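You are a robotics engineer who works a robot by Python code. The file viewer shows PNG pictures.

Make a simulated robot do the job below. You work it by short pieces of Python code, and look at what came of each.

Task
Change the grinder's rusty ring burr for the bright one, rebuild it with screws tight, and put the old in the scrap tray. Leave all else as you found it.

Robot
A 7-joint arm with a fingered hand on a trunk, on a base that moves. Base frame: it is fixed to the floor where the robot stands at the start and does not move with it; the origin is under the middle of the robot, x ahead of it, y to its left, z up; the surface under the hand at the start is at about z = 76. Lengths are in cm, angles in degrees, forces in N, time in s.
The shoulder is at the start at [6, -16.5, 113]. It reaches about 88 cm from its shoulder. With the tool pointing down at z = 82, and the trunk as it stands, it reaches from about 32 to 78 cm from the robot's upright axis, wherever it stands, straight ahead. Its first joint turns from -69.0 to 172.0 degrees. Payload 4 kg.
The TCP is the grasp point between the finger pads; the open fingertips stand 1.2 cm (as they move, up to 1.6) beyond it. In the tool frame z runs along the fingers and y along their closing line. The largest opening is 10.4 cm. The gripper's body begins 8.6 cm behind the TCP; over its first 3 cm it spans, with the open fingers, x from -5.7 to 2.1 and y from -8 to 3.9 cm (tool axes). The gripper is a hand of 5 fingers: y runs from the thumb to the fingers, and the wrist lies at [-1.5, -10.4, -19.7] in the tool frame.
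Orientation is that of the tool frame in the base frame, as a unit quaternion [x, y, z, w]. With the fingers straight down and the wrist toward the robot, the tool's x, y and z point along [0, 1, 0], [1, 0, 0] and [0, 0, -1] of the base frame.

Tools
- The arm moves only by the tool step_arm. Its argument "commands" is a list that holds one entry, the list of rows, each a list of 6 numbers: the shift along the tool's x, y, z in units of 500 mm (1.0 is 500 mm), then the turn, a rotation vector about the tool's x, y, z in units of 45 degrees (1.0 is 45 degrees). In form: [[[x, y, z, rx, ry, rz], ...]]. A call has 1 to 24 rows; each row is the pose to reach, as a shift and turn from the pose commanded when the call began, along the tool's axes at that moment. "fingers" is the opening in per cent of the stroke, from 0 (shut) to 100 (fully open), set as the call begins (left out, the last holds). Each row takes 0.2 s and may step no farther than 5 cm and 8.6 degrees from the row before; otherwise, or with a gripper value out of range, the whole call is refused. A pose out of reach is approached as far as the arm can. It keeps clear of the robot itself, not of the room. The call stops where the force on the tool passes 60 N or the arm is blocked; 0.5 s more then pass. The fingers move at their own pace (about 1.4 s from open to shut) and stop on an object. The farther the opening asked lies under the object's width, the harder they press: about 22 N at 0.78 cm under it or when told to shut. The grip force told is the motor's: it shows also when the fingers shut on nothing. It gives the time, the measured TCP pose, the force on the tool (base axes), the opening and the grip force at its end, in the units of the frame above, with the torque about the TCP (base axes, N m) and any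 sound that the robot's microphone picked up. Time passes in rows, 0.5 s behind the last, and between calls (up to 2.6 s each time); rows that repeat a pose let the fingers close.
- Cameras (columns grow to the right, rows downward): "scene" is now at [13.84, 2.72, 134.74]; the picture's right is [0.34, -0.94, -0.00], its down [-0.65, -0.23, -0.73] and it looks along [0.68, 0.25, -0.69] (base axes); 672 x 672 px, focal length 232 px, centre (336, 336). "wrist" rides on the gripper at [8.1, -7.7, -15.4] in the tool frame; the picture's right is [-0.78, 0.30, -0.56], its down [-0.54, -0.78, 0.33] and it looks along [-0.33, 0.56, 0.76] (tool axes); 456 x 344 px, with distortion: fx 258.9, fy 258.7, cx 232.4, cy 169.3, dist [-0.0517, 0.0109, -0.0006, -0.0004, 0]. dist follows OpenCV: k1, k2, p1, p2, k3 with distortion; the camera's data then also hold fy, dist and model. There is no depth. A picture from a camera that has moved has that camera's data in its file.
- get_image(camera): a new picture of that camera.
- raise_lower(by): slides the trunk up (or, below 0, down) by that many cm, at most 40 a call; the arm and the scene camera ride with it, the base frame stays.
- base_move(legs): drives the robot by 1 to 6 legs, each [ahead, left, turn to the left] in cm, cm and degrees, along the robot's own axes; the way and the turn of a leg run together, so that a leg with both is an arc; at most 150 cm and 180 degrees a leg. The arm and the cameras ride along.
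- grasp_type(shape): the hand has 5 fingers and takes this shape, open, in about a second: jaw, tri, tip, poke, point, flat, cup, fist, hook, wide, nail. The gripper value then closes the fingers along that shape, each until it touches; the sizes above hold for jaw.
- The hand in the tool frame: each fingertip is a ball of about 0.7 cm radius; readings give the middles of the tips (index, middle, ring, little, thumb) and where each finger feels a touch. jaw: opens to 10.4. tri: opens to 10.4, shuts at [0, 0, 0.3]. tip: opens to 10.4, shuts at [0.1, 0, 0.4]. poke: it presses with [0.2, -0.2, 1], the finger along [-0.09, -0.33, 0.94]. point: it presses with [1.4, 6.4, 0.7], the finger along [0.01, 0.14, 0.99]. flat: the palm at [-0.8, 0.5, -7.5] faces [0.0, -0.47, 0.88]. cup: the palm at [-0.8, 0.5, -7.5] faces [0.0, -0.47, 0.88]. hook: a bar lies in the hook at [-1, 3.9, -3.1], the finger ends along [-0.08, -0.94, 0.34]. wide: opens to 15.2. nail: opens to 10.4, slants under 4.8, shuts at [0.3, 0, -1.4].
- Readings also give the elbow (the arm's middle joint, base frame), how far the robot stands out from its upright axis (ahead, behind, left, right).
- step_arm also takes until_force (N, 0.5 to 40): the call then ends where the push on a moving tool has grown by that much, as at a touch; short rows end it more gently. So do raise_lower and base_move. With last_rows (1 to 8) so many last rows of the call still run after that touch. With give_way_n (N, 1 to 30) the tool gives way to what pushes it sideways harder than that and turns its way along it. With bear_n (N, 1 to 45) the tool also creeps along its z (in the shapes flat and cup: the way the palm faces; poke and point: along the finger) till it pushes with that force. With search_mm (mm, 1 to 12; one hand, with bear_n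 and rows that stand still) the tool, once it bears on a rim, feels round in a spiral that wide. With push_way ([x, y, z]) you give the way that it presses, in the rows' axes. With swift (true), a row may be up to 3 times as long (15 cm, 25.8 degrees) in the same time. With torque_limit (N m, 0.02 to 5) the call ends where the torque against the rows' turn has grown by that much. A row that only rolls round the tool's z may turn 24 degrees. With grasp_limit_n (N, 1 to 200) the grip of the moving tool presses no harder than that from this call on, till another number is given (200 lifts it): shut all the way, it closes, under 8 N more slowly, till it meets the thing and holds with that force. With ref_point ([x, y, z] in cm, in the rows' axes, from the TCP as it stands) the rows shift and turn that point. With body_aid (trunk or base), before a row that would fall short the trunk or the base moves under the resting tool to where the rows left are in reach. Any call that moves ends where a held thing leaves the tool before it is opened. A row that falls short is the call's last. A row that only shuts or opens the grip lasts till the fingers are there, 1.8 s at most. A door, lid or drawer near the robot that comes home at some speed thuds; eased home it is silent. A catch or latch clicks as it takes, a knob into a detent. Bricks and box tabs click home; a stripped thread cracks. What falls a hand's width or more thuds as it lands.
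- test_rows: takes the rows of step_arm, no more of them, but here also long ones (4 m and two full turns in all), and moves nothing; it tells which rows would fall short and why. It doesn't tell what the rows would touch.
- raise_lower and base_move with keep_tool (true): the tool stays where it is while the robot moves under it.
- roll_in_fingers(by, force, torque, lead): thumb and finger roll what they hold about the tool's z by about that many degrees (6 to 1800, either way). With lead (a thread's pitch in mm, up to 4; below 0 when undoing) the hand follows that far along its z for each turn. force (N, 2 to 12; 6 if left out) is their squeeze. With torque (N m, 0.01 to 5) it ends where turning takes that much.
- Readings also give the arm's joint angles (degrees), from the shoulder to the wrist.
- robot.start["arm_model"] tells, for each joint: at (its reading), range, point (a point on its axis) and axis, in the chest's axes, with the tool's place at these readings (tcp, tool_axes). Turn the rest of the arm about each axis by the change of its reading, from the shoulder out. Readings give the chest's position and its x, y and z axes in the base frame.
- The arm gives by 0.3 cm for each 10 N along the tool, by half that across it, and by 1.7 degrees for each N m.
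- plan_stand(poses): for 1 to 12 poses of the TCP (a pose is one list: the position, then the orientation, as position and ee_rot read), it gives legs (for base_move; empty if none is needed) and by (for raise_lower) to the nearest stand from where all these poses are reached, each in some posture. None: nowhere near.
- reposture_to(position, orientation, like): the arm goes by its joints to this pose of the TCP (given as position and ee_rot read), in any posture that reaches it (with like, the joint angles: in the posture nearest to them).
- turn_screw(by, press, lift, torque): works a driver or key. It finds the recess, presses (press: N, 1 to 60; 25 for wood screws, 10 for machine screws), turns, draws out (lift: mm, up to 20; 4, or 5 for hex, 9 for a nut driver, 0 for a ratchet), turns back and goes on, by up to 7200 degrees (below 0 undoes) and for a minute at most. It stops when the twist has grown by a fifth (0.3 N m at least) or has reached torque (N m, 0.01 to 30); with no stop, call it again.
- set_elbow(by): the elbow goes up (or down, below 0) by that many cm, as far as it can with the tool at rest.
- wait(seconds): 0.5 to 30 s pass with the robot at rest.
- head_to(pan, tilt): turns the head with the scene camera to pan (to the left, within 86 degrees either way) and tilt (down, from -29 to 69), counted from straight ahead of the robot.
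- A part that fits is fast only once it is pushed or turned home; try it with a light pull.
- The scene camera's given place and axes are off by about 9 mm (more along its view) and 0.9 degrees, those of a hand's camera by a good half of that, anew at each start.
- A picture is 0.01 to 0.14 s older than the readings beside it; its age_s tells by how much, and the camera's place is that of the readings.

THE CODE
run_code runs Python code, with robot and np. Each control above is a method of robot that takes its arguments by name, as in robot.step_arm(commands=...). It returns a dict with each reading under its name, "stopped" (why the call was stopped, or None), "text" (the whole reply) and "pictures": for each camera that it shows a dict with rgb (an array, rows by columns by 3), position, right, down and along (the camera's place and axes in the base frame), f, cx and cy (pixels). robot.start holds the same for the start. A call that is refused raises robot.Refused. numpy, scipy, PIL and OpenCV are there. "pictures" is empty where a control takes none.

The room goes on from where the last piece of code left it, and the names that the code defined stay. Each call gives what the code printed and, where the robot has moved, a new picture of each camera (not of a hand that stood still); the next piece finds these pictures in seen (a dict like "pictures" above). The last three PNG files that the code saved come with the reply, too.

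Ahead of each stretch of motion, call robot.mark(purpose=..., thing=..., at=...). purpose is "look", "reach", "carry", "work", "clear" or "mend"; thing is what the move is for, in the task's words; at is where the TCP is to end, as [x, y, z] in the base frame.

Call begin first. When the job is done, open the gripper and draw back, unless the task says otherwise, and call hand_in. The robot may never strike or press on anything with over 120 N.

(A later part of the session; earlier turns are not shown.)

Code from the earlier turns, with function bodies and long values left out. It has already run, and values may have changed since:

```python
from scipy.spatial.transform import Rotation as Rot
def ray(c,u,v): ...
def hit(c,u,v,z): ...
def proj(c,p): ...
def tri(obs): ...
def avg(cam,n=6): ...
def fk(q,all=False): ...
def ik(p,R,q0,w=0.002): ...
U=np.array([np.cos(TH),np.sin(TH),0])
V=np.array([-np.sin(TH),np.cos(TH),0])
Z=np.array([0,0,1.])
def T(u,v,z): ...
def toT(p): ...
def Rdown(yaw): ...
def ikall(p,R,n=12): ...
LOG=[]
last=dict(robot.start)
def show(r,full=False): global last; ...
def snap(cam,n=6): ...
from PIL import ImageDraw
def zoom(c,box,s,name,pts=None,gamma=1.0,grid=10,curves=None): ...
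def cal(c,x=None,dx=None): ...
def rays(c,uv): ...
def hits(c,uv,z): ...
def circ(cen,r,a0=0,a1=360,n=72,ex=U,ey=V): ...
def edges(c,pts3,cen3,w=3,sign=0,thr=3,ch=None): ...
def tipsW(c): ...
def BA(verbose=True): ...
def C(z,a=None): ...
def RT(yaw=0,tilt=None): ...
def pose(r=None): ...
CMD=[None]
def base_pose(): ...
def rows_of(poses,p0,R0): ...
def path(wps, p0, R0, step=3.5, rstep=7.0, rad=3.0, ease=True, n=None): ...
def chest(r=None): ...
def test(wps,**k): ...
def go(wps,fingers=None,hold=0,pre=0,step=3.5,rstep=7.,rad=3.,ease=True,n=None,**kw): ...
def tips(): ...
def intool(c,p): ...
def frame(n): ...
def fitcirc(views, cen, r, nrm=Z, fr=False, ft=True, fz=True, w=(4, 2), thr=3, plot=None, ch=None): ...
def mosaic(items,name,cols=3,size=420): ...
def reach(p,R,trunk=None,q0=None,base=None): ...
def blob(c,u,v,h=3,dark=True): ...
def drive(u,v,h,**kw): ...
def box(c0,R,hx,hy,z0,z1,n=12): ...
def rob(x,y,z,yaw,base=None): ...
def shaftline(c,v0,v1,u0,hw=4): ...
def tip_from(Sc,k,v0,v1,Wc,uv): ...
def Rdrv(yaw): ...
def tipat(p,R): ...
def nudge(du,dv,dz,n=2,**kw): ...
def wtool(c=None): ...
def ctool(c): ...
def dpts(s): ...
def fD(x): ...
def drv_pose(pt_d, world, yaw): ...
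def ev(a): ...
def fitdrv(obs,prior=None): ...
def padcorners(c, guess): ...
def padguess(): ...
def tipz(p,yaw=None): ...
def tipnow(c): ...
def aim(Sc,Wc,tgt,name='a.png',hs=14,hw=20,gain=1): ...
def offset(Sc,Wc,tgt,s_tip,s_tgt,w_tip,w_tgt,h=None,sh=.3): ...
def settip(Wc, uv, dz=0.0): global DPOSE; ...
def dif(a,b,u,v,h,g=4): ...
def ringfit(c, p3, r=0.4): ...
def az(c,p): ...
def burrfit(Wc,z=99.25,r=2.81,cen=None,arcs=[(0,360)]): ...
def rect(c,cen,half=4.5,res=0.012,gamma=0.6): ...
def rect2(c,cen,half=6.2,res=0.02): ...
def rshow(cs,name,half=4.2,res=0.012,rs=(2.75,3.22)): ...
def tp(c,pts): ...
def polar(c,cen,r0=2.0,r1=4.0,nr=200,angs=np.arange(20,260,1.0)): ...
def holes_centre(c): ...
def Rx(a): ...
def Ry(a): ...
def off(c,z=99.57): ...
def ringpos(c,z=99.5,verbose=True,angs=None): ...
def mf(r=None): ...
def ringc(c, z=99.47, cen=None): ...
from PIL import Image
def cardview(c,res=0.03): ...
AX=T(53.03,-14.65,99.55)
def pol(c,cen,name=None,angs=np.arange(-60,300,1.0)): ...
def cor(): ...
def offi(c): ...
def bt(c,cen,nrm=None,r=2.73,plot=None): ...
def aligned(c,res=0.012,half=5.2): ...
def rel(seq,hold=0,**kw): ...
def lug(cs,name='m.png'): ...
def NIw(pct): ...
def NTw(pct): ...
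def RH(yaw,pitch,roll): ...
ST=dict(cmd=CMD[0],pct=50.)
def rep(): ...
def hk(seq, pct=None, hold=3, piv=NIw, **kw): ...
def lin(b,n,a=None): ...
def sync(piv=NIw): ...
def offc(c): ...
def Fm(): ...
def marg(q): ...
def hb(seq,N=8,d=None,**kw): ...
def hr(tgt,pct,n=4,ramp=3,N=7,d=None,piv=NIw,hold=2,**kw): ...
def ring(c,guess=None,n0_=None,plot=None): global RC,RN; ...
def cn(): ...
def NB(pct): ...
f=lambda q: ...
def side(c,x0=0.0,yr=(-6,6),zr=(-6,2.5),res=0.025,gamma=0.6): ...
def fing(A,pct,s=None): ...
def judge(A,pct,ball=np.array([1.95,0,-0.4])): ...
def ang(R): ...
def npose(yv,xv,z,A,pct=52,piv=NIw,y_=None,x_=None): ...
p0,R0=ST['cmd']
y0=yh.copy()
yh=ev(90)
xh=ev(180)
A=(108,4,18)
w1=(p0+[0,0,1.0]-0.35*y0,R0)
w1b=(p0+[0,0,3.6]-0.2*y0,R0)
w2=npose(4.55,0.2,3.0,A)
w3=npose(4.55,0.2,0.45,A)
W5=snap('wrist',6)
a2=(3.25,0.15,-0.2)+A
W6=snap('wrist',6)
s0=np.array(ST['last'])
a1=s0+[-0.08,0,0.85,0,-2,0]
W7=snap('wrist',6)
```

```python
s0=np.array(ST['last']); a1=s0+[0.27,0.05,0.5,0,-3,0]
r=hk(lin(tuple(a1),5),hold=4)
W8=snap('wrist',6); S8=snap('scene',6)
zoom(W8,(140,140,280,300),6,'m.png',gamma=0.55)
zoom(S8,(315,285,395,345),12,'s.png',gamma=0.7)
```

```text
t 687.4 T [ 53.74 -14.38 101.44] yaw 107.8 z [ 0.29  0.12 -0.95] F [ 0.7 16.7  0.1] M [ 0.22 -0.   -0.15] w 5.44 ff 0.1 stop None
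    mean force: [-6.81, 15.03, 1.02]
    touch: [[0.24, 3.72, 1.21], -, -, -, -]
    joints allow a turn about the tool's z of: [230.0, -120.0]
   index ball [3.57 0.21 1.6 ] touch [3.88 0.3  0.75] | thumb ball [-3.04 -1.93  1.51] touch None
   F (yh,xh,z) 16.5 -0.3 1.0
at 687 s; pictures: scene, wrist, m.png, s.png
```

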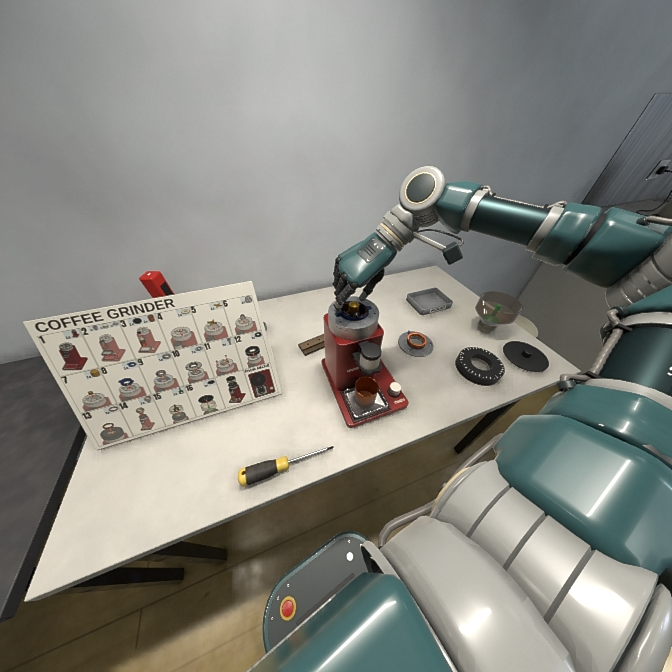

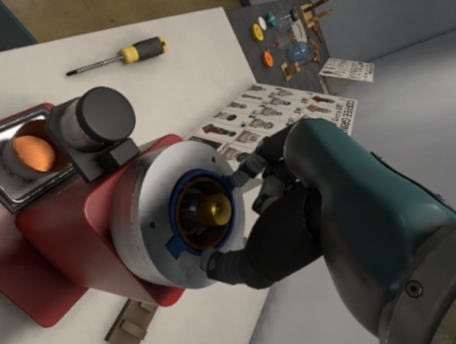

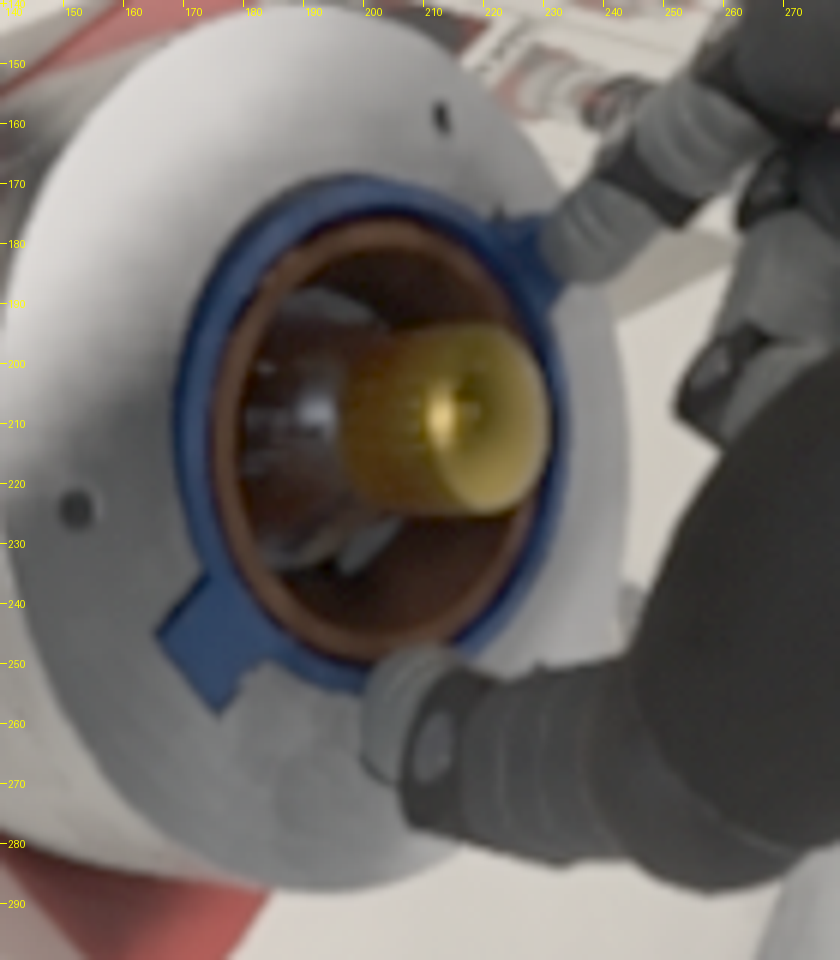

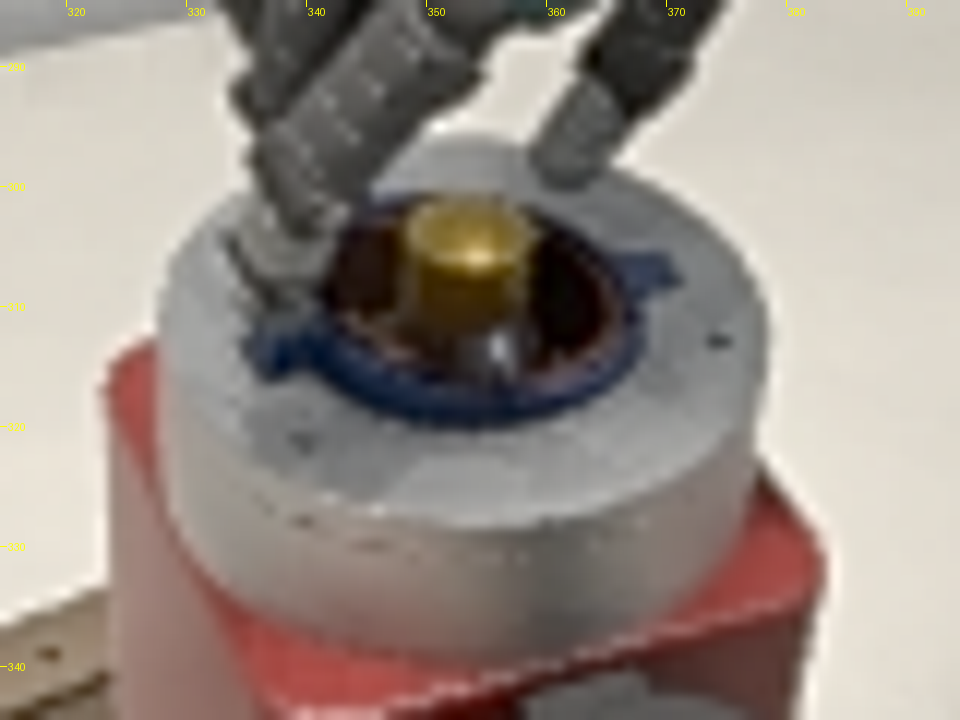

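```python
for c in (W6,W7,W8):
    o=bt(c,AX-0.2*yh+[0,0,0.2],r=2.79)
zoom(W8,(205,160,250,205),20,'m.png',gamma=0.45,grid=5)
zoom(W8,(155,220,225,275),14,'w.png',gamma=0.45,grid=5)
```

```text
circle [ 52.95 -15.01  99.67] tilt [0. 2.] r 2.79 n [74] med res 0.14
circle [ 52.91 -15.01  99.91] tilt [ 0.5 -1.3] r 2.79 n [76] med res 0.15
circle [ 52.98 -15.11 100.19] tilt [ 0.2 -4.7] r 2.79 n [85] med res 0.20
at 687 s; pictures: m.png, w.png
```

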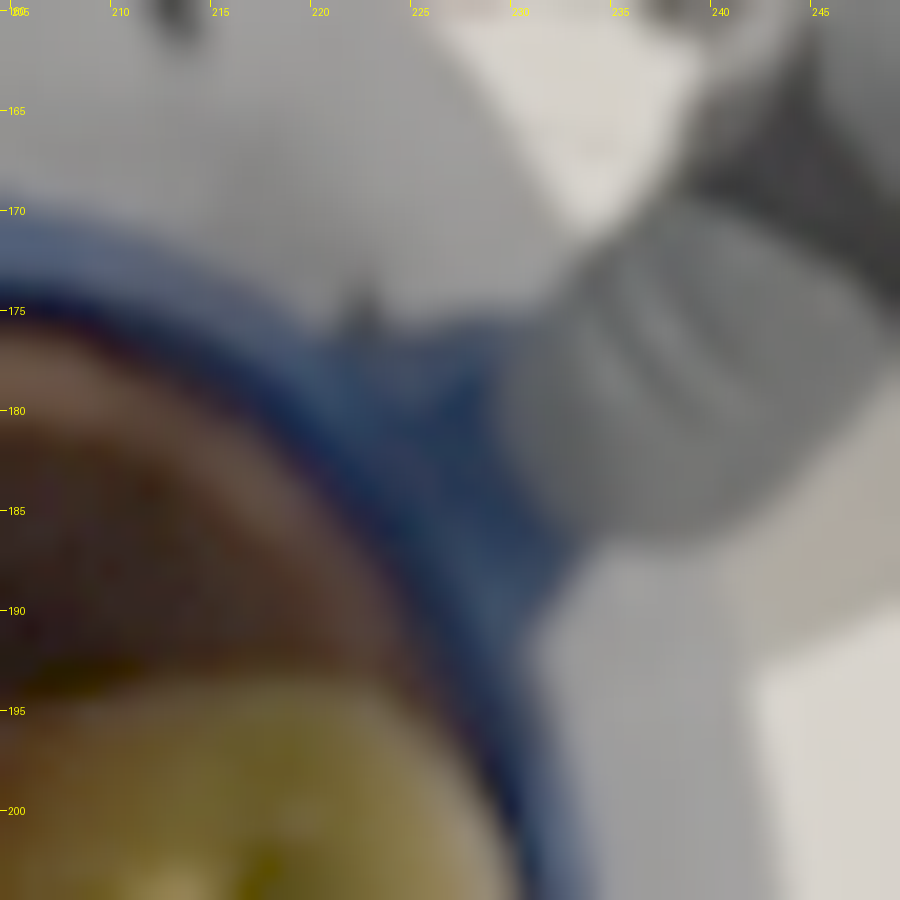

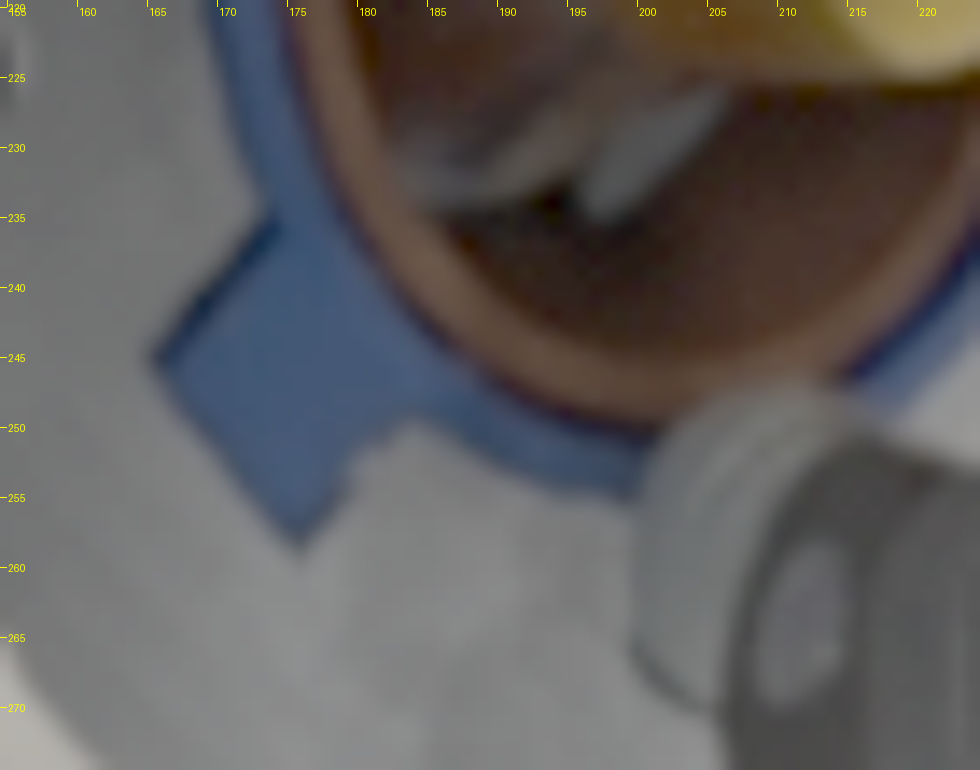

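```python
def NTn(pct): return np.array([0.33,-(1.12+0.055*pct),1.2])   # thumb nail corner
def nails(pct=None):
    p,R=pose(); t=np.array(last['fingertips']); f=lambda q:np.array([(q-AX)@yh,(q-AX)@xh,(q-AX)[2]]).round(2)
    i=f(p+R@(t[0]+[0.28,0.27,0.82])); th=f(p+R@(t[4]+[0.33,-0.35,0.92])); print('   nails: index',i,'thumb',th,'r %.2f'%np.hypot(th[0]+0.15,th[1]),'ang',ang(R).round(1),'tips',t[0],t[4])
nails(); print(ST['last'])
s0=np.array(ST['last']); a1=s0+[0,-0.06,0.05,-6,-4.6,0]
r=hb(lin(tuple(a1),7),N=12,hold=4); nails()
W9=snap('wrist',6)
zoom(W9,(140,140,280,300),6,'m.png',gamma=0.55); o=bt(W9,AX-0.4*yh+[0,0,0.6],nrm=Z-0.09*yh,r=2.79)
```

```text
nails: index [3.84 0.31 0.74] thumb [-3.36 -2.    0.52] r 3.78 ang [107.8  -1.3  18. ] tips [-0.02  3.42  0.39] [-0.05 -3.53  0.33]
(np.float64(3.44), np.float64(0.2), np.float64(1.15), np.float64(108.0), np.float64(-1.0), np.float64(18.0))
t 690.1 T [ 53.59 -14.4  101.24] yaw 101.8 z [ 0.29  0.16 -0.94] F [-0.21 11.49  3.4 ] M [ 0.03  0.01 -0.04] w 5.18 ff 0.1 stop None
    mean force: [-5.21, 10.56, 1.82]
    touch: [[0.33, 3.41, 1.13], -, -, -, [0.29, -3.87, 1.21]]
    joints allow a turn about the tool's z of: [230.0, -120.0]
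   index ball [3.4  0.13 1.58] touch [3.7  0.12 0.87] | thumb ball [-3.13 -1.42  1.03] touch [-3.37 -1.42  0.06]
   F (yh,xh,z) 11.8 0.2 1.8
   nails: index [3.75 0.21 0.75] thumb [-3.37 -1.44  0.02] r 3.53 ang [101.8  -5.9  18.3] tips [0.16 3.2  0.41] [-0.05 -3.53  0.33]
circle [ 52.84 -15.15 100.27] tilt [ 1.1 -4.2] r 2.79 n [71] med res 0.17
at 690 s; pictures: scene, wrist, m.png
```

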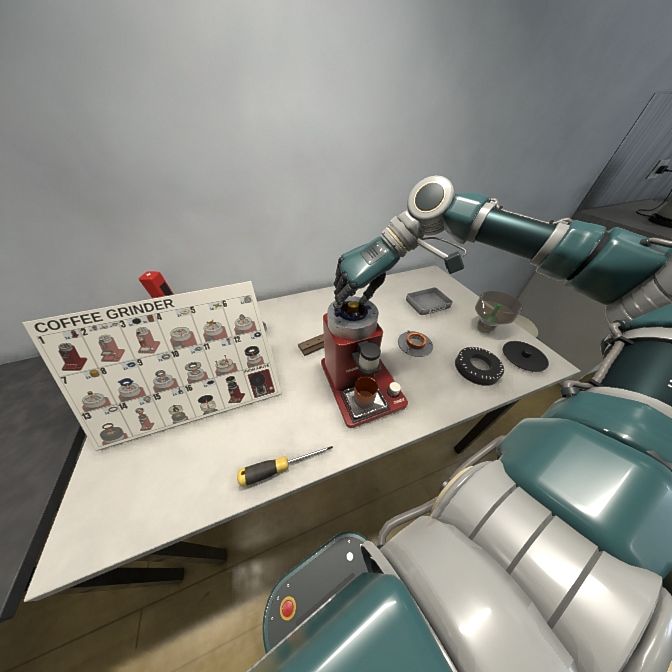

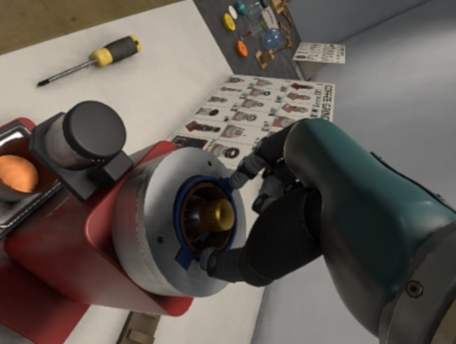

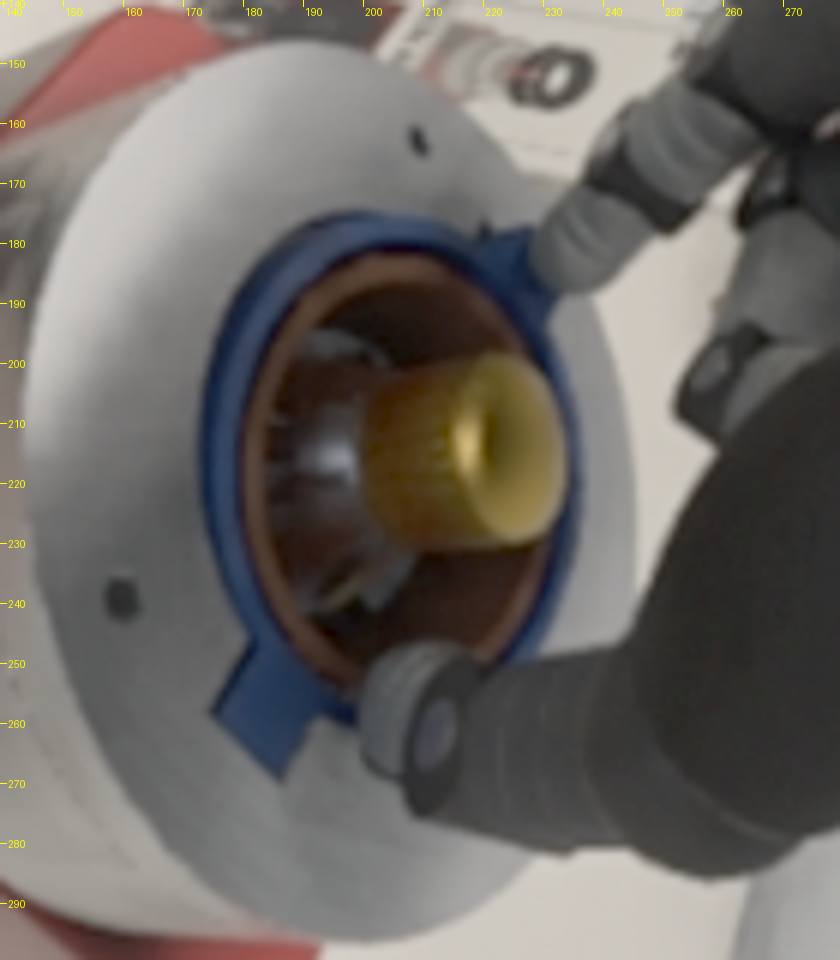

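```python
robot.mark(purpose='reach',thing='burr carrier',at=list(map(float,pose()[0]+0.3*yh)))
p0,R0=ST['cmd']
s0=np.array(ST['last'])
# keep the pivot model at 52 % so that only the hand's shift is commanded
a1=s0+[0.28,0.03,0.0,0,-0.6,0]
ps=[]
for y,x,z,a,b,c in lin(tuple(a1),4)+[tuple(a1)]*5:
    R=RH(a,b,c); ps.append((AX+y*yh+x*xh+[0,0,z]-R@NIw(52),R))
r=show(robot.step_arm(commands=[rows_of(ps,p0,R0)],fingers=41.0,grasp_limit_n=15))
ST['cmd']=ps[-1]; ST['last']=tuple(a1); CMD[0]=ST['cmd']; rep(); nails()
W10=snap('wrist',6)
zoom(W10,(140,140,280,300),6,'m.png',gamma=0.55); o=bt(W10,AX-0.4*yh+[0,0,0.6],nrm=Z-0.09*yh,r=2.79)
```

```text
t 692.0 T [ 53.56 -14.21 101.02] yaw 102.1 z [ 0.28  0.17 -0.95] F [1.7  1.96 0.  ] M [-0.02 -0.04  0.  ] w 4.71 ff 13.8 stop None
    mean force: [0.22, 1.6, 0.27]
    touch: [[0.29, 3.51, 1.19], -, -, -, [0.08, -3.57, 1.19]]
    joints allow a turn about the tool's z of: [230.0, -120.0]
   index ball [3.67 0.06 1.49] touch [4.   0.14 0.65] | thumb ball [-2.58 -1.6   0.91] touch [-2.85 -1.53 -0.08]
   F (yh,xh,z) 1.4 -0.9 0.3
   nails: index [4.03 0.15 0.66] thumb [-2.82 -1.62 -0.1 ] r 3.12 ang [102.1  -6.4  17.9] tips [0.01 3.27 0.36] [-0.33 -3.22  0.32]
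circle [ 52.82 -15.13 100.05] tilt [ 1.1 -3.5] r 2.79 n [67] med res 0.14
at 692 s; pictures: scene, wrist, m.png
```

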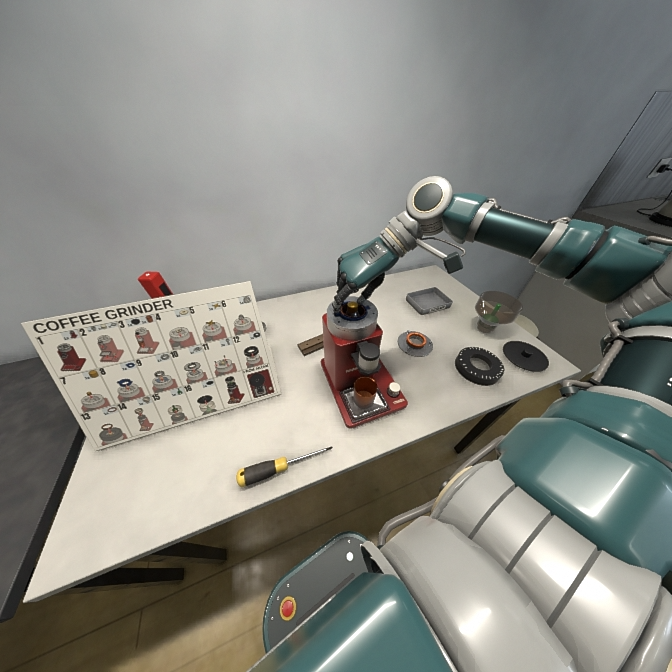

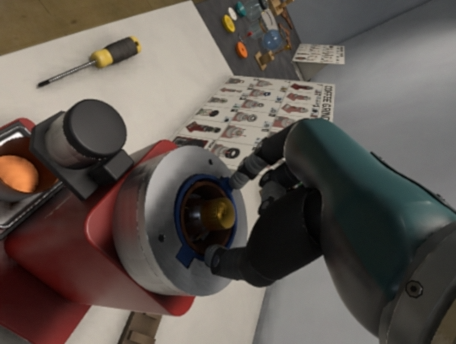

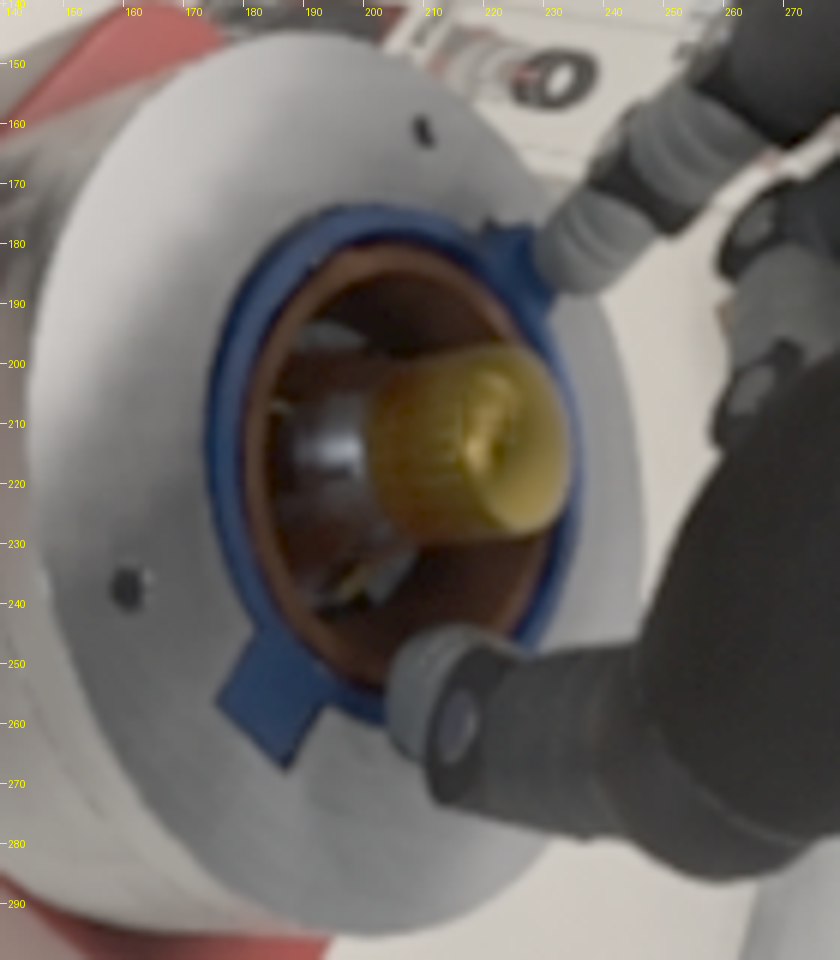

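```python
def mv(steps,hold=4,**kw):
    # steps: (shift, world rotvec in degrees, pivot on the measured tool, rows), each from the pose before
    p0,R0=ST['cmd']; pm,Rm=pose(); ps=[]; p,R=p0,R0
    for dp,rv,pv,n in steps:
        t=np.zeros(3) if pv is None else np.array(pv,float)
        for k in range(1,n+1):
            f=k/n; Rk=Rot.from_rotvec(np.radians(np.array(rv,float))*f).as_matrix()@R
            ps.append((p+R@t+np.array(dp,float)*f-Rk@t,Rk))
        p,R=ps[-1]
    if not ps: ps=[(p0,R0)]
    ps+=[ps[-1]]*hold
    r=show(robot.step_arm(commands=[rows_of(ps,p0,R0)],**kw))
    ST['cmd']=pose() if r['stopped'] else ps[-1]; CMD[0]=ST['cmd']; rep(); return r
robot.mark(purpose='work',thing='burr carrier',at=list(map(float,pose()[0]+[0,0,0.55])))
ti=np.array([0.29,3.53,1.19])
# raising the thumb side (at -yh) about the index nail is a turn about +xh
ax_=np.cross(-yh,Z); print(ax_@xh)
r=mv([(0.15*Z+0.03*yh,5.3*ax_,ti,8)]); nails()
W11=snap('wrist',6); S11=snap('scene',8)
zoom(W11,(140,140,280,300),6,'m.png',gamma=0.55); o=bt(W11,AX-0.3*yh+[0,0,1.0],nrm=Z,r=2.79)
zoom(S11,(315,285,395,345),12,'s.png',gamma=0.7)
```

```text
0.9999999999999999
t 694.3 T [ 53.53 -14.17 101.5 ] yaw 102.0 z [ 0.28  0.09 -0.96] F [-1.02 -0.51 -0.2 ] M [-0.   -0.03  0.01] w 4.23 ff 0.0 stop stopped in row 10: the held thing left the tool; the commanded pose is now the measured one
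    mean force: [-0.59, 5.79, -1.46]
    joints allow a turn about the tool's z of: [220.0, -120.0]
    stopped in row 10: the held thing left the tool; the commanded pose is now the measured one
   index ball [ 3.2  -0.05  1.61] touch None | thumb ball [-2.52 -1.18  1.58] touch None
   F (yh,xh,z) 5.5 -1.9 -1.5
   nails: index [3.48 0.04 0.75] thumb [-2.84 -1.2   0.59] r 2.95 ang [102.   -1.6  16.9] tips [0.   2.75 0.44] [ 0.04 -3.08  0.29]
circle [ 52.88 -15.01  99.67] tilt [0.1 1.5] r 2.79 n [67] med res 0.14
at 694 s; pictures: scene, wrist, m.png, s.png
```

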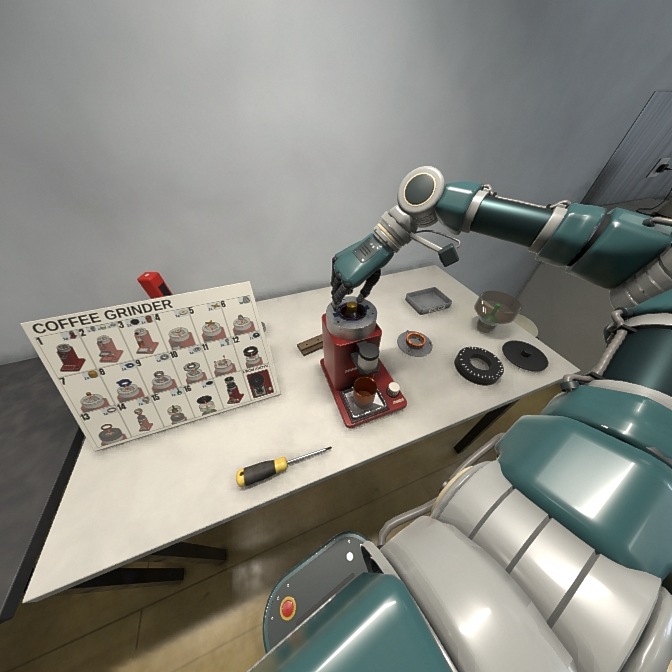

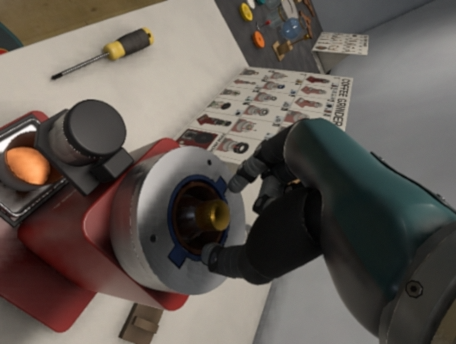

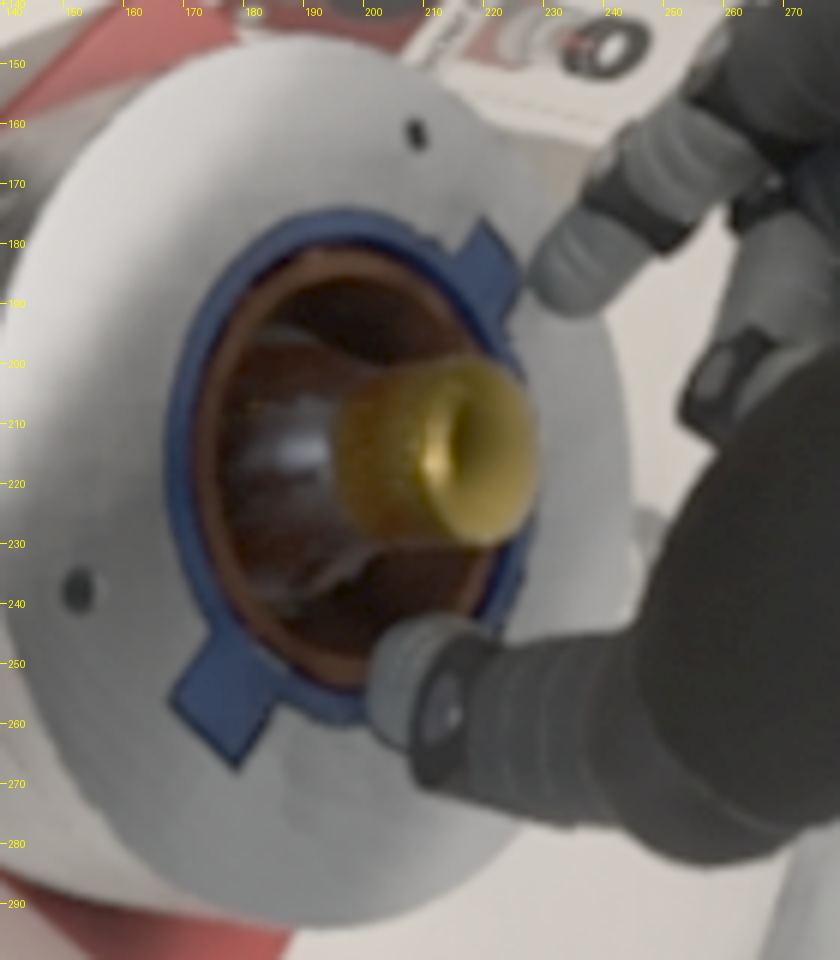

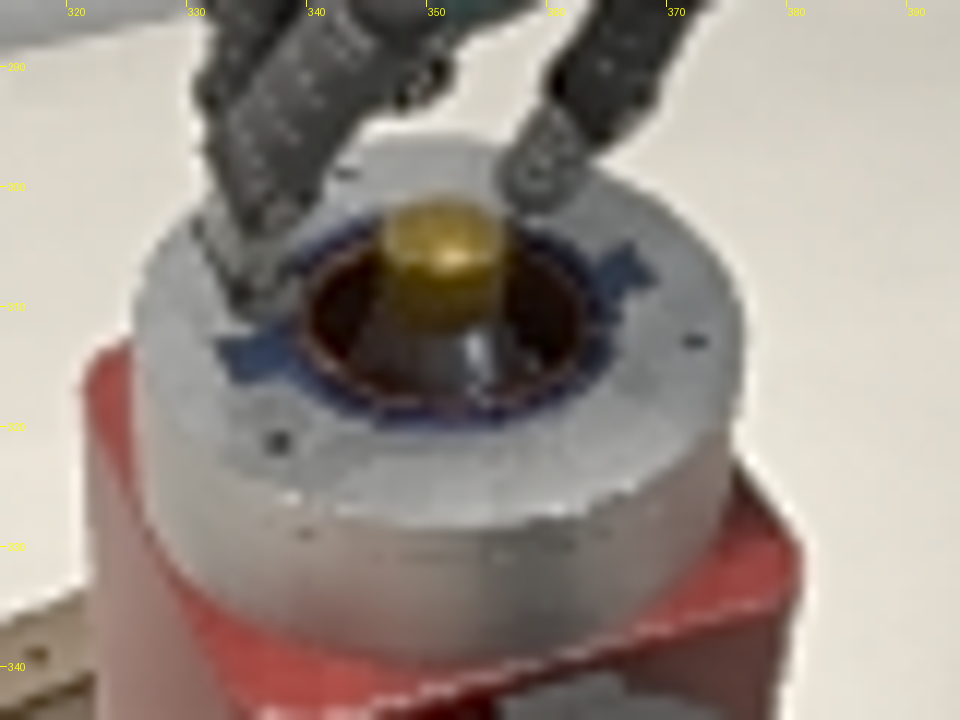

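```python
DI=[];DT=[]
for i,c in enumerate(LOG):
    if c['cam']!='wrist' or c['rd']['shape']!='tip': continue
    rd=c['rd']; t=np.array(rd['fingertips']); tt=rd.get('touch') or [None]*5; a=ang(c['R'])
    for k,D in ((0,DI),(4,DT)):
        if tt[k] is not None: D.append([i,rd['gripper_width'],a[1],a[2],*(np.array(tt[k])-t[k]),*t[k]])
DI=np.array(DI);DT=np.array(DT)
np.set_printoptions(linewidth=200,suppress=True)
img=Image.new('RGB',(1400,1000),'white'); d=ImageDraw.Draw(img)
for col,(D,nm) in enumerate(((DI,'index'),(DT,'thumb'))):
    for row,(a,b,lab) in enumerate(((4,5,'x-y'),(4,6,'x-z'))):
        ox,oy=350+700*col,(250 if row==0 else 600)
        d.line([ox-300,oy,ox+300,oy],fill='gray'); d.line([ox,oy-200,ox,oy+380],fill='gray'); d.text((ox-300,oy-200),nm+' '+lab,fill='black')
        for g in np.arange(-1,1.21,0.2):
            d.line([ox+g*300,oy-4,ox+g*300,oy+4],fill='gray'); d.line([ox-4,oy+g*300,ox+4,oy+g*300],fill='gray')
        for q in D:
            if q[6]<0.45: continue
            cc=(255,0,0) if q[3]>8 else ((0,0,255) if q[3]<-8 else (0,140,0)); rr=2+q[1]*0.8
            d.ellipse([ox+q[a]*300-rr,oy+q[b]*300-rr,ox+q[a]*300+rr,oy+q[b]*300+rr],outline=cc)
img.save('m.png')
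for D,nm in ((DI,'index'),(DT,'thumb')):
    for lo,hi in ((2,3.3),(3.3,6)):
        m=(D[:,1]>=lo)&(D[:,1]<hi)&(D[:,6]>0.6)
        for nm2,mm in (('+x',D[:,4]>0.15),('mid',abs(D[:,4])<=0.15),('-x',D[:,4]<-0.15)):
            q=D[m&mm]
            if len(q): print(nm,lo,hi,nm2,len(q),q[:,4:7].mean(0).round(2),q[:,4:7].std(0).round(2))
```

```text
index 2 3.3 +x 26 [0.3  0.24 0.77] [0.06 0.1  0.08]
index 2 3.3 mid 9 [0.04 0.16 0.75] [0.08 0.08 0.07]
index 3.3 6 +x 21 [0.28 0.26 0.76] [0.08 0.07 0.06]
index 3.3 6 mid 11 [0.05 0.19 0.76] [0.06 0.16 0.07]
index 3.3 6 -x 7 [-0.27  0.18  0.7 ] [0.11 0.04 0.06]
thumb 2 3.3 +x 31 [ 0.3  -0.31  0.82] [0.08 0.11 0.08]
thumb 2 3.3 mid 3 [ 0.05 -0.3   0.81] [0.07 0.03 0.11]
thumb 2 3.3 -x 2 [-0.41 -0.24  0.76] [0.22 0.05 0.  ]
thumb 3.3 6 +x 18 [ 0.35 -0.37  0.85] [0.08 0.09 0.09]
thumb 3.3 6 mid 1 [ 0.13 -0.29  0.83] [0. 0. 0.]
thumb 3.3 6 -x 3 [-0.37 -0.14  0.85] [0.11 0.1  0.05]
at 694 s; pictures: m.png
```

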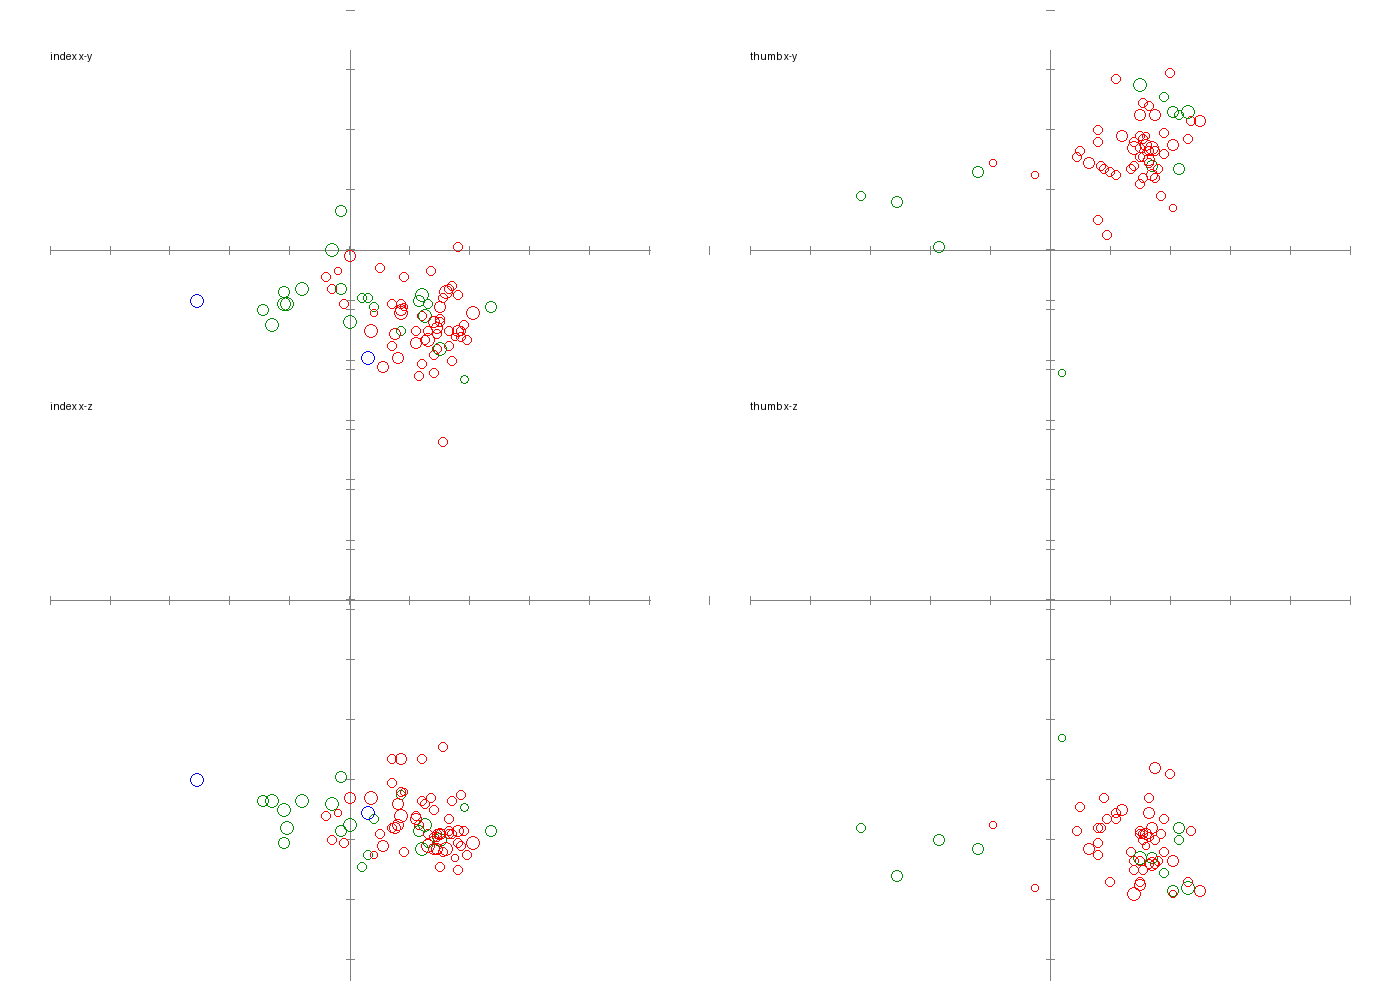

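```python
for i,c in enumerate(LOG):
    if c['cam']!='wrist' or c['rd']['shape']!='tip' or i>215: continue
    rd=c['rd']; p,R=c['tcp'],c['R']; tt=rd.get('touch') or [None]*5; t=np.array(rd['fingertips'])
    s=''
    for k in (0,4):
        if tt[k] is not None:
            q=p+R@np.array(tt[k])-AX; s+=' %s phi %4.0f r %.2f z %5.2f x%5.2f'%('I' if k==0 else 'T',np.degrees(np.arctan2(q@V,q@U)),np.hypot(q[0],q[1]),q[2],tt[k][0]-t[k][0])
    F=np.array(rd.get('mean force',rd['contact_force']))
    print(i,rd['clock'],ang(R).round(0),'w',rd['gripper_width'],'ff',rd['finger_force'],'Fz %.1f'%F[2],s)
```

```text
f 0.0 Fz 4.1  T phi -138 r 3.61 z -0.00 x 0.41
120 406.2 [45. -1. -0.] w 4.16 ff 0.0 Fz 1.6  T phi -139 r 3.49 z  0.19 x 0.34
121 407.5 [45. -0. -0.] w 3.76 ff 0.0 Fz 0.4 
122 409.2 [45. -1.  0.] w 3.64 ff 0.1 Fz 4.7  I phi   50 r 2.65 z  0.16 x 0.17 T phi -141 r 3.34 z -0.07 x 0.38
123 410.5 [45. -1.  0.] w 3.21 ff 4.2 Fz 5.4  I phi   48 r 2.51 z -0.13 x 0.08 T phi -124 r 2.82 z -0.11 x-0.63
124 411.7 [45. -1. -0.] w 2.82 ff 4.0 Fz 0.6  I phi   40 r 1.14 z  1.01 x-0.12 T phi -132 r 1.14 z  1.14 x 0.02
126 413.9 [45. -1.  0.] w 2.5 ff 0.1 Fz 0.7  I phi   53 r 2.24 z -0.27 x 0.38
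128 417.6 [45. -1.  0.] w 3.62 ff 0.2 Fz 4.9  I phi   50 r 2.65 z -0.00 x 0.26 T phi -142 r 2.74 z -0.11 x 0.43
130 422.1 [-40.  -0.  20.] w 3.98 ff 0.0 Fz 1.1  T phi  150 r 3.33 z -0.01 x 0.32
132 423.3 [-40.  -1.  20.] w 4.05 ff 0.1 Fz 0.8  T phi  133 r 3.02 z -0.04 x 0.50
133 425.2 [-40.  -1.  20.] w 3.99 ff 0.1 Fz 7.3  I phi  -41 r 3.42 z  0.03 x 0.16 T phi  137 r 2.73 z -0.00 x 0.35
134 426.9 [-40.  -0.  20.] w 3.02 ff 0.0 Fz -0.4 
135 428.8 [-40.  -0.  20.] w 3.01 ff 0.1 Fz 3.5  I phi  -35 r 2.54 z  0.02 x 0.31 T phi  139 r 2.68 z  0.02 x 0.18
136 430.5 [-40.  -1.  20.] w 3.78 ff 0.1 Fz 6.7  I phi  -39 r 2.46 z -0.05 x 0.29 T phi  138 r 2.91 z  0.08 x 0.24
137 432.4 [-40.  -0.  20.] w 4.07 ff 0.1 Fz 5.6  I phi  -38 r 2.65 z  0.03 x 0.16 T phi  137 r 3.16 z  0.01 x 0.34
138 435.0 [-40.  -0.  20.] w 2.14 ff 0.1 Fz 0.2 
139 437.0 [-40.  -0.  20.] w 2.36 ff 0.0 Fz 3.2  I phi  -86 r 3.23 z  0.01 x 0.08 T phi -166 r 3.02 z -0.04 x-0.05
140 438.9 [-40.  -1.  21.] w 2.75 ff 4.0 Fz 5.8  I phi  -75 r 3.06 z -0.01 x-0.08 T phi  176 r 2.47 z -0.21 x 0.37
141 441.2 [-40.  -1.  21.] w 2.44 ff 3.6 Fz 7.3  I phi  -53 r 2.87 z -0.15 x 0.18 T phi  167 r 2.52 z -0.21 x 0.32
142 442.7 [-40.  -1.  21.] w 2.66 ff 8.0 Fz 4.0  I phi  -51 r 2.77 z -0.15 x-0.02 T phi  158 r 2.65 z -0.18 x 0.30
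143 444.4 [-40.  -1.  21.] w 2.7 ff 9.8 Fz 2.8  I phi  -32 r 2.79 z -0.01 x 0.30 T phi  138 r 2.50 z  0.06 x 0.30
144 447.5 [-40.  -0.  20.] w 2.28 ff 0.1 Fz 0.1 
145 449.5 [-40.  -1.  20.] w 2.37 ff 0.1 Fz 3.3  T phi -168 r 2.68 z -0.10 x 0.41
146 451.7 [-40.  -1.  21.] w 2.1 ff 0.1 Fz 8.6  I phi  -82 r 2.85 z -0.01 x-0.04 T phi -180 r 3.12 z  0.09 x-0.19
147 453.6 [-40.  -0.  21.] w 2.61 ff 12.4 Fz 3.4  I phi  -56 r 2.83 z -0.20 x 0.29 T phi  160 r 2.61 z -0.19 x 0.38
148 454.7 [-40.  -1.  21.] w 2.72 ff 7.6 Fz 3.9  I phi  -54 r 2.75 z -0.31 x 0.18 T phi  157 r 2.52 z -0.35 x 0.33
149 456.1 [-35.  -1.  21.] w 2.75 ff 8.3 Fz 4.6  I phi  -45 r 2.68 z -0.24 x 0.22 T phi  163 r 2.65 z -0.20 x 0.20
150 457.4 [-34.  -1.  21.] w 2.73 ff 8.5 Fz 5.2  I phi  -44 r 2.62 z -0.25 x 0.24 T phi  159 r 2.64 z -0.24 x 0.36
151 460.1 [-35.  -0.  20.] w 2.32 ff 5.0 Fz 1.4  I phi  -58 r 1.19 z  1.64 x-0.01 T phi  169 r 1.12 z  1.67 x 0.28
153 462.1 [-40.  -1.  20.] w 2.36 ff 0.0 Fz -0.1 
154 463.5 [-40.  -2.  20.] w 2.4 ff 0.2 Fz 6.1  I phi  -82 r 3.14 z  0.09 x 0.35
155 466.4 [-40.  -1.  20.] w 2.69 ff 5.7 Fz 5.8  I phi  -58 r 2.73 z -0.21 x 0.37 T phi  168 r 2.57 z -0.08 x 0.35
156 467.6 [-40.  -1.  20.] w 2.67 ff 6.1 Fz 3.1  I phi  -57 r 2.76 z -0.25 x 0.39 T phi  169 r 2.73 z -0.02 x 0.16
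157 469.8 [-28.  -2.  20.] w 2.72 ff 6.2 Fz 5.4  I phi  -34 r 2.55 z -0.38 x 0.36 T phi  168 r 2.61 z -0.21 x 0.30
158 472.4 [-13.  -2.  21.] w 2.78 ff 5.6 Fz 5.2  I phi  -17 r 2.85 z -0.20 x 0.14 T phi  178 r 2.54 z -0.08 x 0.31
159 473.9 [-9. -2. 20.] w 2.88 ff 5.6 Fz 6.6  I phi  -18 r 2.60 z -0.09 x 0.34 T phi -178 r 2.49 z -0.17 x 0.16
161 476.4 [-2. -2. 20.] w 2.78 ff 6.3 Fz 3.8  I phi   -6 r 2.78 z -0.17 x 0.26 T phi -170 r 2.59 z -0.04 x 0.17
162 477.7 [ 1. -2. 20.] w 2.83 ff 5.6 Fz 4.2  I phi   -1 r 2.76 z -0.11 x 0.28 T phi -171 r 2.67 z -0.14 x 0.09
163 479.2 [ 1. -2. 20.] w 2.53 ff 0.0 Fz -0.8  T phi -169 r 2.61 z  0.07 x 0.35
165 480.5 [-10.  -1.  20.] w 3.46 ff 0.0 Fz 0.0 
166 482.7 [-10.  -1.  20.] w 2.98 ff 0.1 Fz 9.2  I phi   -2 r 2.45 z  0.16 x 0.36 T phi  171 r 2.65 z -0.13 x 0.10
167 484.6 [-10.  -1.  20.] w 3.5 ff 0.0 Fz 15.0  I phi   -6 r 2.51 z -0.10 x 0.37 T phi  163 r 2.93 z -0.02 x 0.40
168 487.5 [-40.  -1.  20.] w 2.23 ff 0.0 Fz 0.2 
169 492.9 [-40.  -1.  21.] w 2.79 ff 6.9 Fz 3.3  I phi  -61 r 2.74 z -0.11 x 0.31 T phi  169 r 2.67 z  0.01 x 0.28
170 494.2 [-39.  -1.  20.] w 2.81 ff 2.7 Fz 4.2  I phi  -54 r 2.59 z -0.01 x 0.10 T phi  158 r 2.54 z  0.06 x 0.30
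171 495.8 [-39.  -1.  20.] w 2.78 ff 3.1 Fz 4.5  I phi  -49 r 2.63 z -0.21 x 0.14 T phi  154 r 2.60 z -0.13 x 0.33
172 497.2 [-40.  -1.  20.] w 2.77 ff 2.8 Fz 5.6  I phi  -44 r 2.80 z -0.07 x 0.14 T phi  155 r 2.61 z  0.05 x 0.16
173 498.6 [-35.  -1.  20.] w 2.77 ff 2.5 Fz 6.4  I phi  -34 r 2.77 z -0.07 x 0.24 T phi  152 r 2.73 z -0.05 x 0.31
174 502.0 [-32.  -1.  20.] w 2.92 ff 5.1 Fz 17.6  I phi  -33 r 2.83 z -0.20 x 0.33 T phi  157 r 2.81 z -0.19 x 0.22
175 504.4 [-32.  -1.  20.] w 2.85 ff 4.7 Fz -0.8  I phi  -37 r 2.64 z  0.04 x 0.30 T phi  151 r 2.79 z  0.02 x 0.47
177 506.3 [-32.  -1.  20.] w 2.22 ff 0.8 Fz -0.5  T phi  154 r 1.06 z  1.59 x 0.13
179 507.2 [-33.  -1.  20.] w 2.53 ff 0.1 Fz 0.3 
180 508.4 [-39.  -1.  20.] w 2.54 ff 0.0 Fz -0.7 
181 514.2 [-40.  -1.  20.] w 2.54 ff 2.5 Fz 4.4  I phi  -56 r 2.63 z -0.05 x-0.06 T phi  154 r 2.67 z -0.10 x 0.31
182 516.9 [-31.  -1.  20.] w 2.75 ff 2.8 Fz 5.6  I phi  -24 r 2.93 z -0.11 x 0.34 T phi  150 r 2.71 z -0.01 x 0.38
183 518.3 [-26.  -1.  20.] w 2.76 ff 3.5 Fz 6.2  I phi  -21 r 2.92 z -0.17 x 0.28 T phi  156 r 2.66 z -0.16 x 0.28
184 519.4 [-24.  -1.  20.] w 2.81 ff 2.8 Fz 5.8  I phi  -21 r 2.80 z -0.19 x 0.38 T phi  159 r 2.65 z -0.23 x 0.31
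185 521.6 [-24.  -1.  37.] w 2.84 ff 3.1 Fz 6.7  I phi  -24 r 2.77 z -0.13 x 0.25 T phi  159 r 2.83 z -0.15 x 0.33
187 526.7 [-24.  -1.  37.] w 2.24 ff 0.1 Fz -0.5 
189 526.7 [-24.  -1.  37.] w 2.24 ff 0.1 Fz -0.5 
191 528.3 [-24.  -1.  20.] w 4.05 ff 0.0 Fz 0.4 
192 532.0 [-24.  -2.  20.] w 4.24 ff 0.0 Fz 6.2  I phi  -24 r 3.88 z  0.27 x 0.15 T phi  155 r 2.54 z  0.15 x 0.33
193 533.8 [-24.  -1.  20.] w 3.8 ff 0.1 Fz 6.0  I phi  -23 r 3.33 z -0.12 x 0.36 T phi  157 r 2.72 z -0.09 x 0.13
194 535.4 [-24.  -1.  20.] w 3.59 ff 6.8 Fz 9.3  I phi  -24 r 3.26 z -0.08 x 0.33 T phi  159 r 2.59 z -0.18 x 0.22
195 536.5 [-24.  -1.  20.] w 3.57 ff 7.1 Fz -0.4  I phi  -26 r 3.23 z -0.01 x 0.23 T phi  160 r 2.67 z  0.00 x 0.27
196 544.2 [-24.  -1.  20.] w 2.48 ff 0.1 Fz 0.7  T phi  158 r 1.06 z  1.63 x 0.06
197 544.2 [-24.  -1.  20.] w 2.48 ff 0.1 Fz 0.7  T phi  158 r 1.06 z  1.63 x 0.06
198 547.8 [-24.  -1.  20.] w 2.92 ff 0.0 Fz 5.0  I phi  -23 r 2.81 z -0.10 x 0.17 T phi  150 r 2.32 z  0.12 x 0.33
199 550.8 [-24.  -1.  20.] w 2.95 ff 0.0 Fz -0.0 
200 552.5 [-24.   3.  -0.] w 5.06 ff 0.0 Fz 0.2 
201 554.2 [-24.   3.  -0.] w 5.24 ff 0.0 Fz 7.0  I phi  -26 r 2.83 z -0.21 x 0.00 T phi  150 r 4.65 z -0.04 x 0.46
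202 556.4 [-24.   3.  -0.] w 5.63 ff 0.1 Fz 6.1  I phi  -29 r 2.66 z -0.20 x-0.26 T phi  152 r 4.97 z  0.06 x 0.30
203 558.2 [-24.   3.  -0.] w 5.36 ff 0.1 Fz 0.5  I phi  -31 r 2.47 z  0.59 x-0.22
204 559.5 [-24.   3.  -0.] w 5.2 ff 0.1 Fz 0.9  I phi  -33 r 2.36 z  1.23 x-0.21
205 561.3 [-24.   3.  -0.] w 5.07 ff 0.1 Fz 0.2 
206 563.9 [-38.   3.  -0.] w 5.17 ff 0.1 Fz 5.7  I phi  -34 r 3.42 z  0.08 x 0.24
207 565.8 [-38.   3.  -0.] w 5.18 ff 0.1 Fz 2.4  I phi  -44 r 2.49 z -0.13 x-0.16
208 569.0 [-38.   4.   0.] w 5.13 ff 0.0 Fz 0.5  I phi  -34 r 3.24 z  0.09 x 0.25
209 572.4 [-38.   4.   0.] w 5.13 ff 0.0 Fz 0.3 
210 574.7 [-38.   3.   0.] w 5.46 ff 0.0 Fz 10.2  I phi  -34 r 3.56 z  0.05 x 0.30
211 576.4 [-38.   3.   0.] w 5.14 ff 0.1 Fz 3.9  I phi  -40 r 2.46 z -0.13 x-0.06
212 578.8 [-38.   4.  -0.] w 3.96 ff 6.5 Fz 6.5  I phi  -38 r 2.60 z -0.27 x-0.03 T phi  147 r 2.96 z  0.22 x-0.37
213 580.3 [-38.   3.   0.] w 3.92 ff 6.9 Fz -1.2  I phi  -42 r 2.59 z -0.08 x-0.22 T phi  152 r 3.18 z  0.25 x-0.51
214 586.3 [-38.  -0.  -0.] w 2.24 ff 5.1 Fz -0.0  I phi  -48 r 1.20 z  1.79 x-0.15 T phi  142 r 1.00 z  1.77 x 0.04
215 589.5 [-13.   4.  -0.] w 4.81 ff 0.1 Fz 0.0
at 694 s; pictures: none, as the robot has not moved
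```

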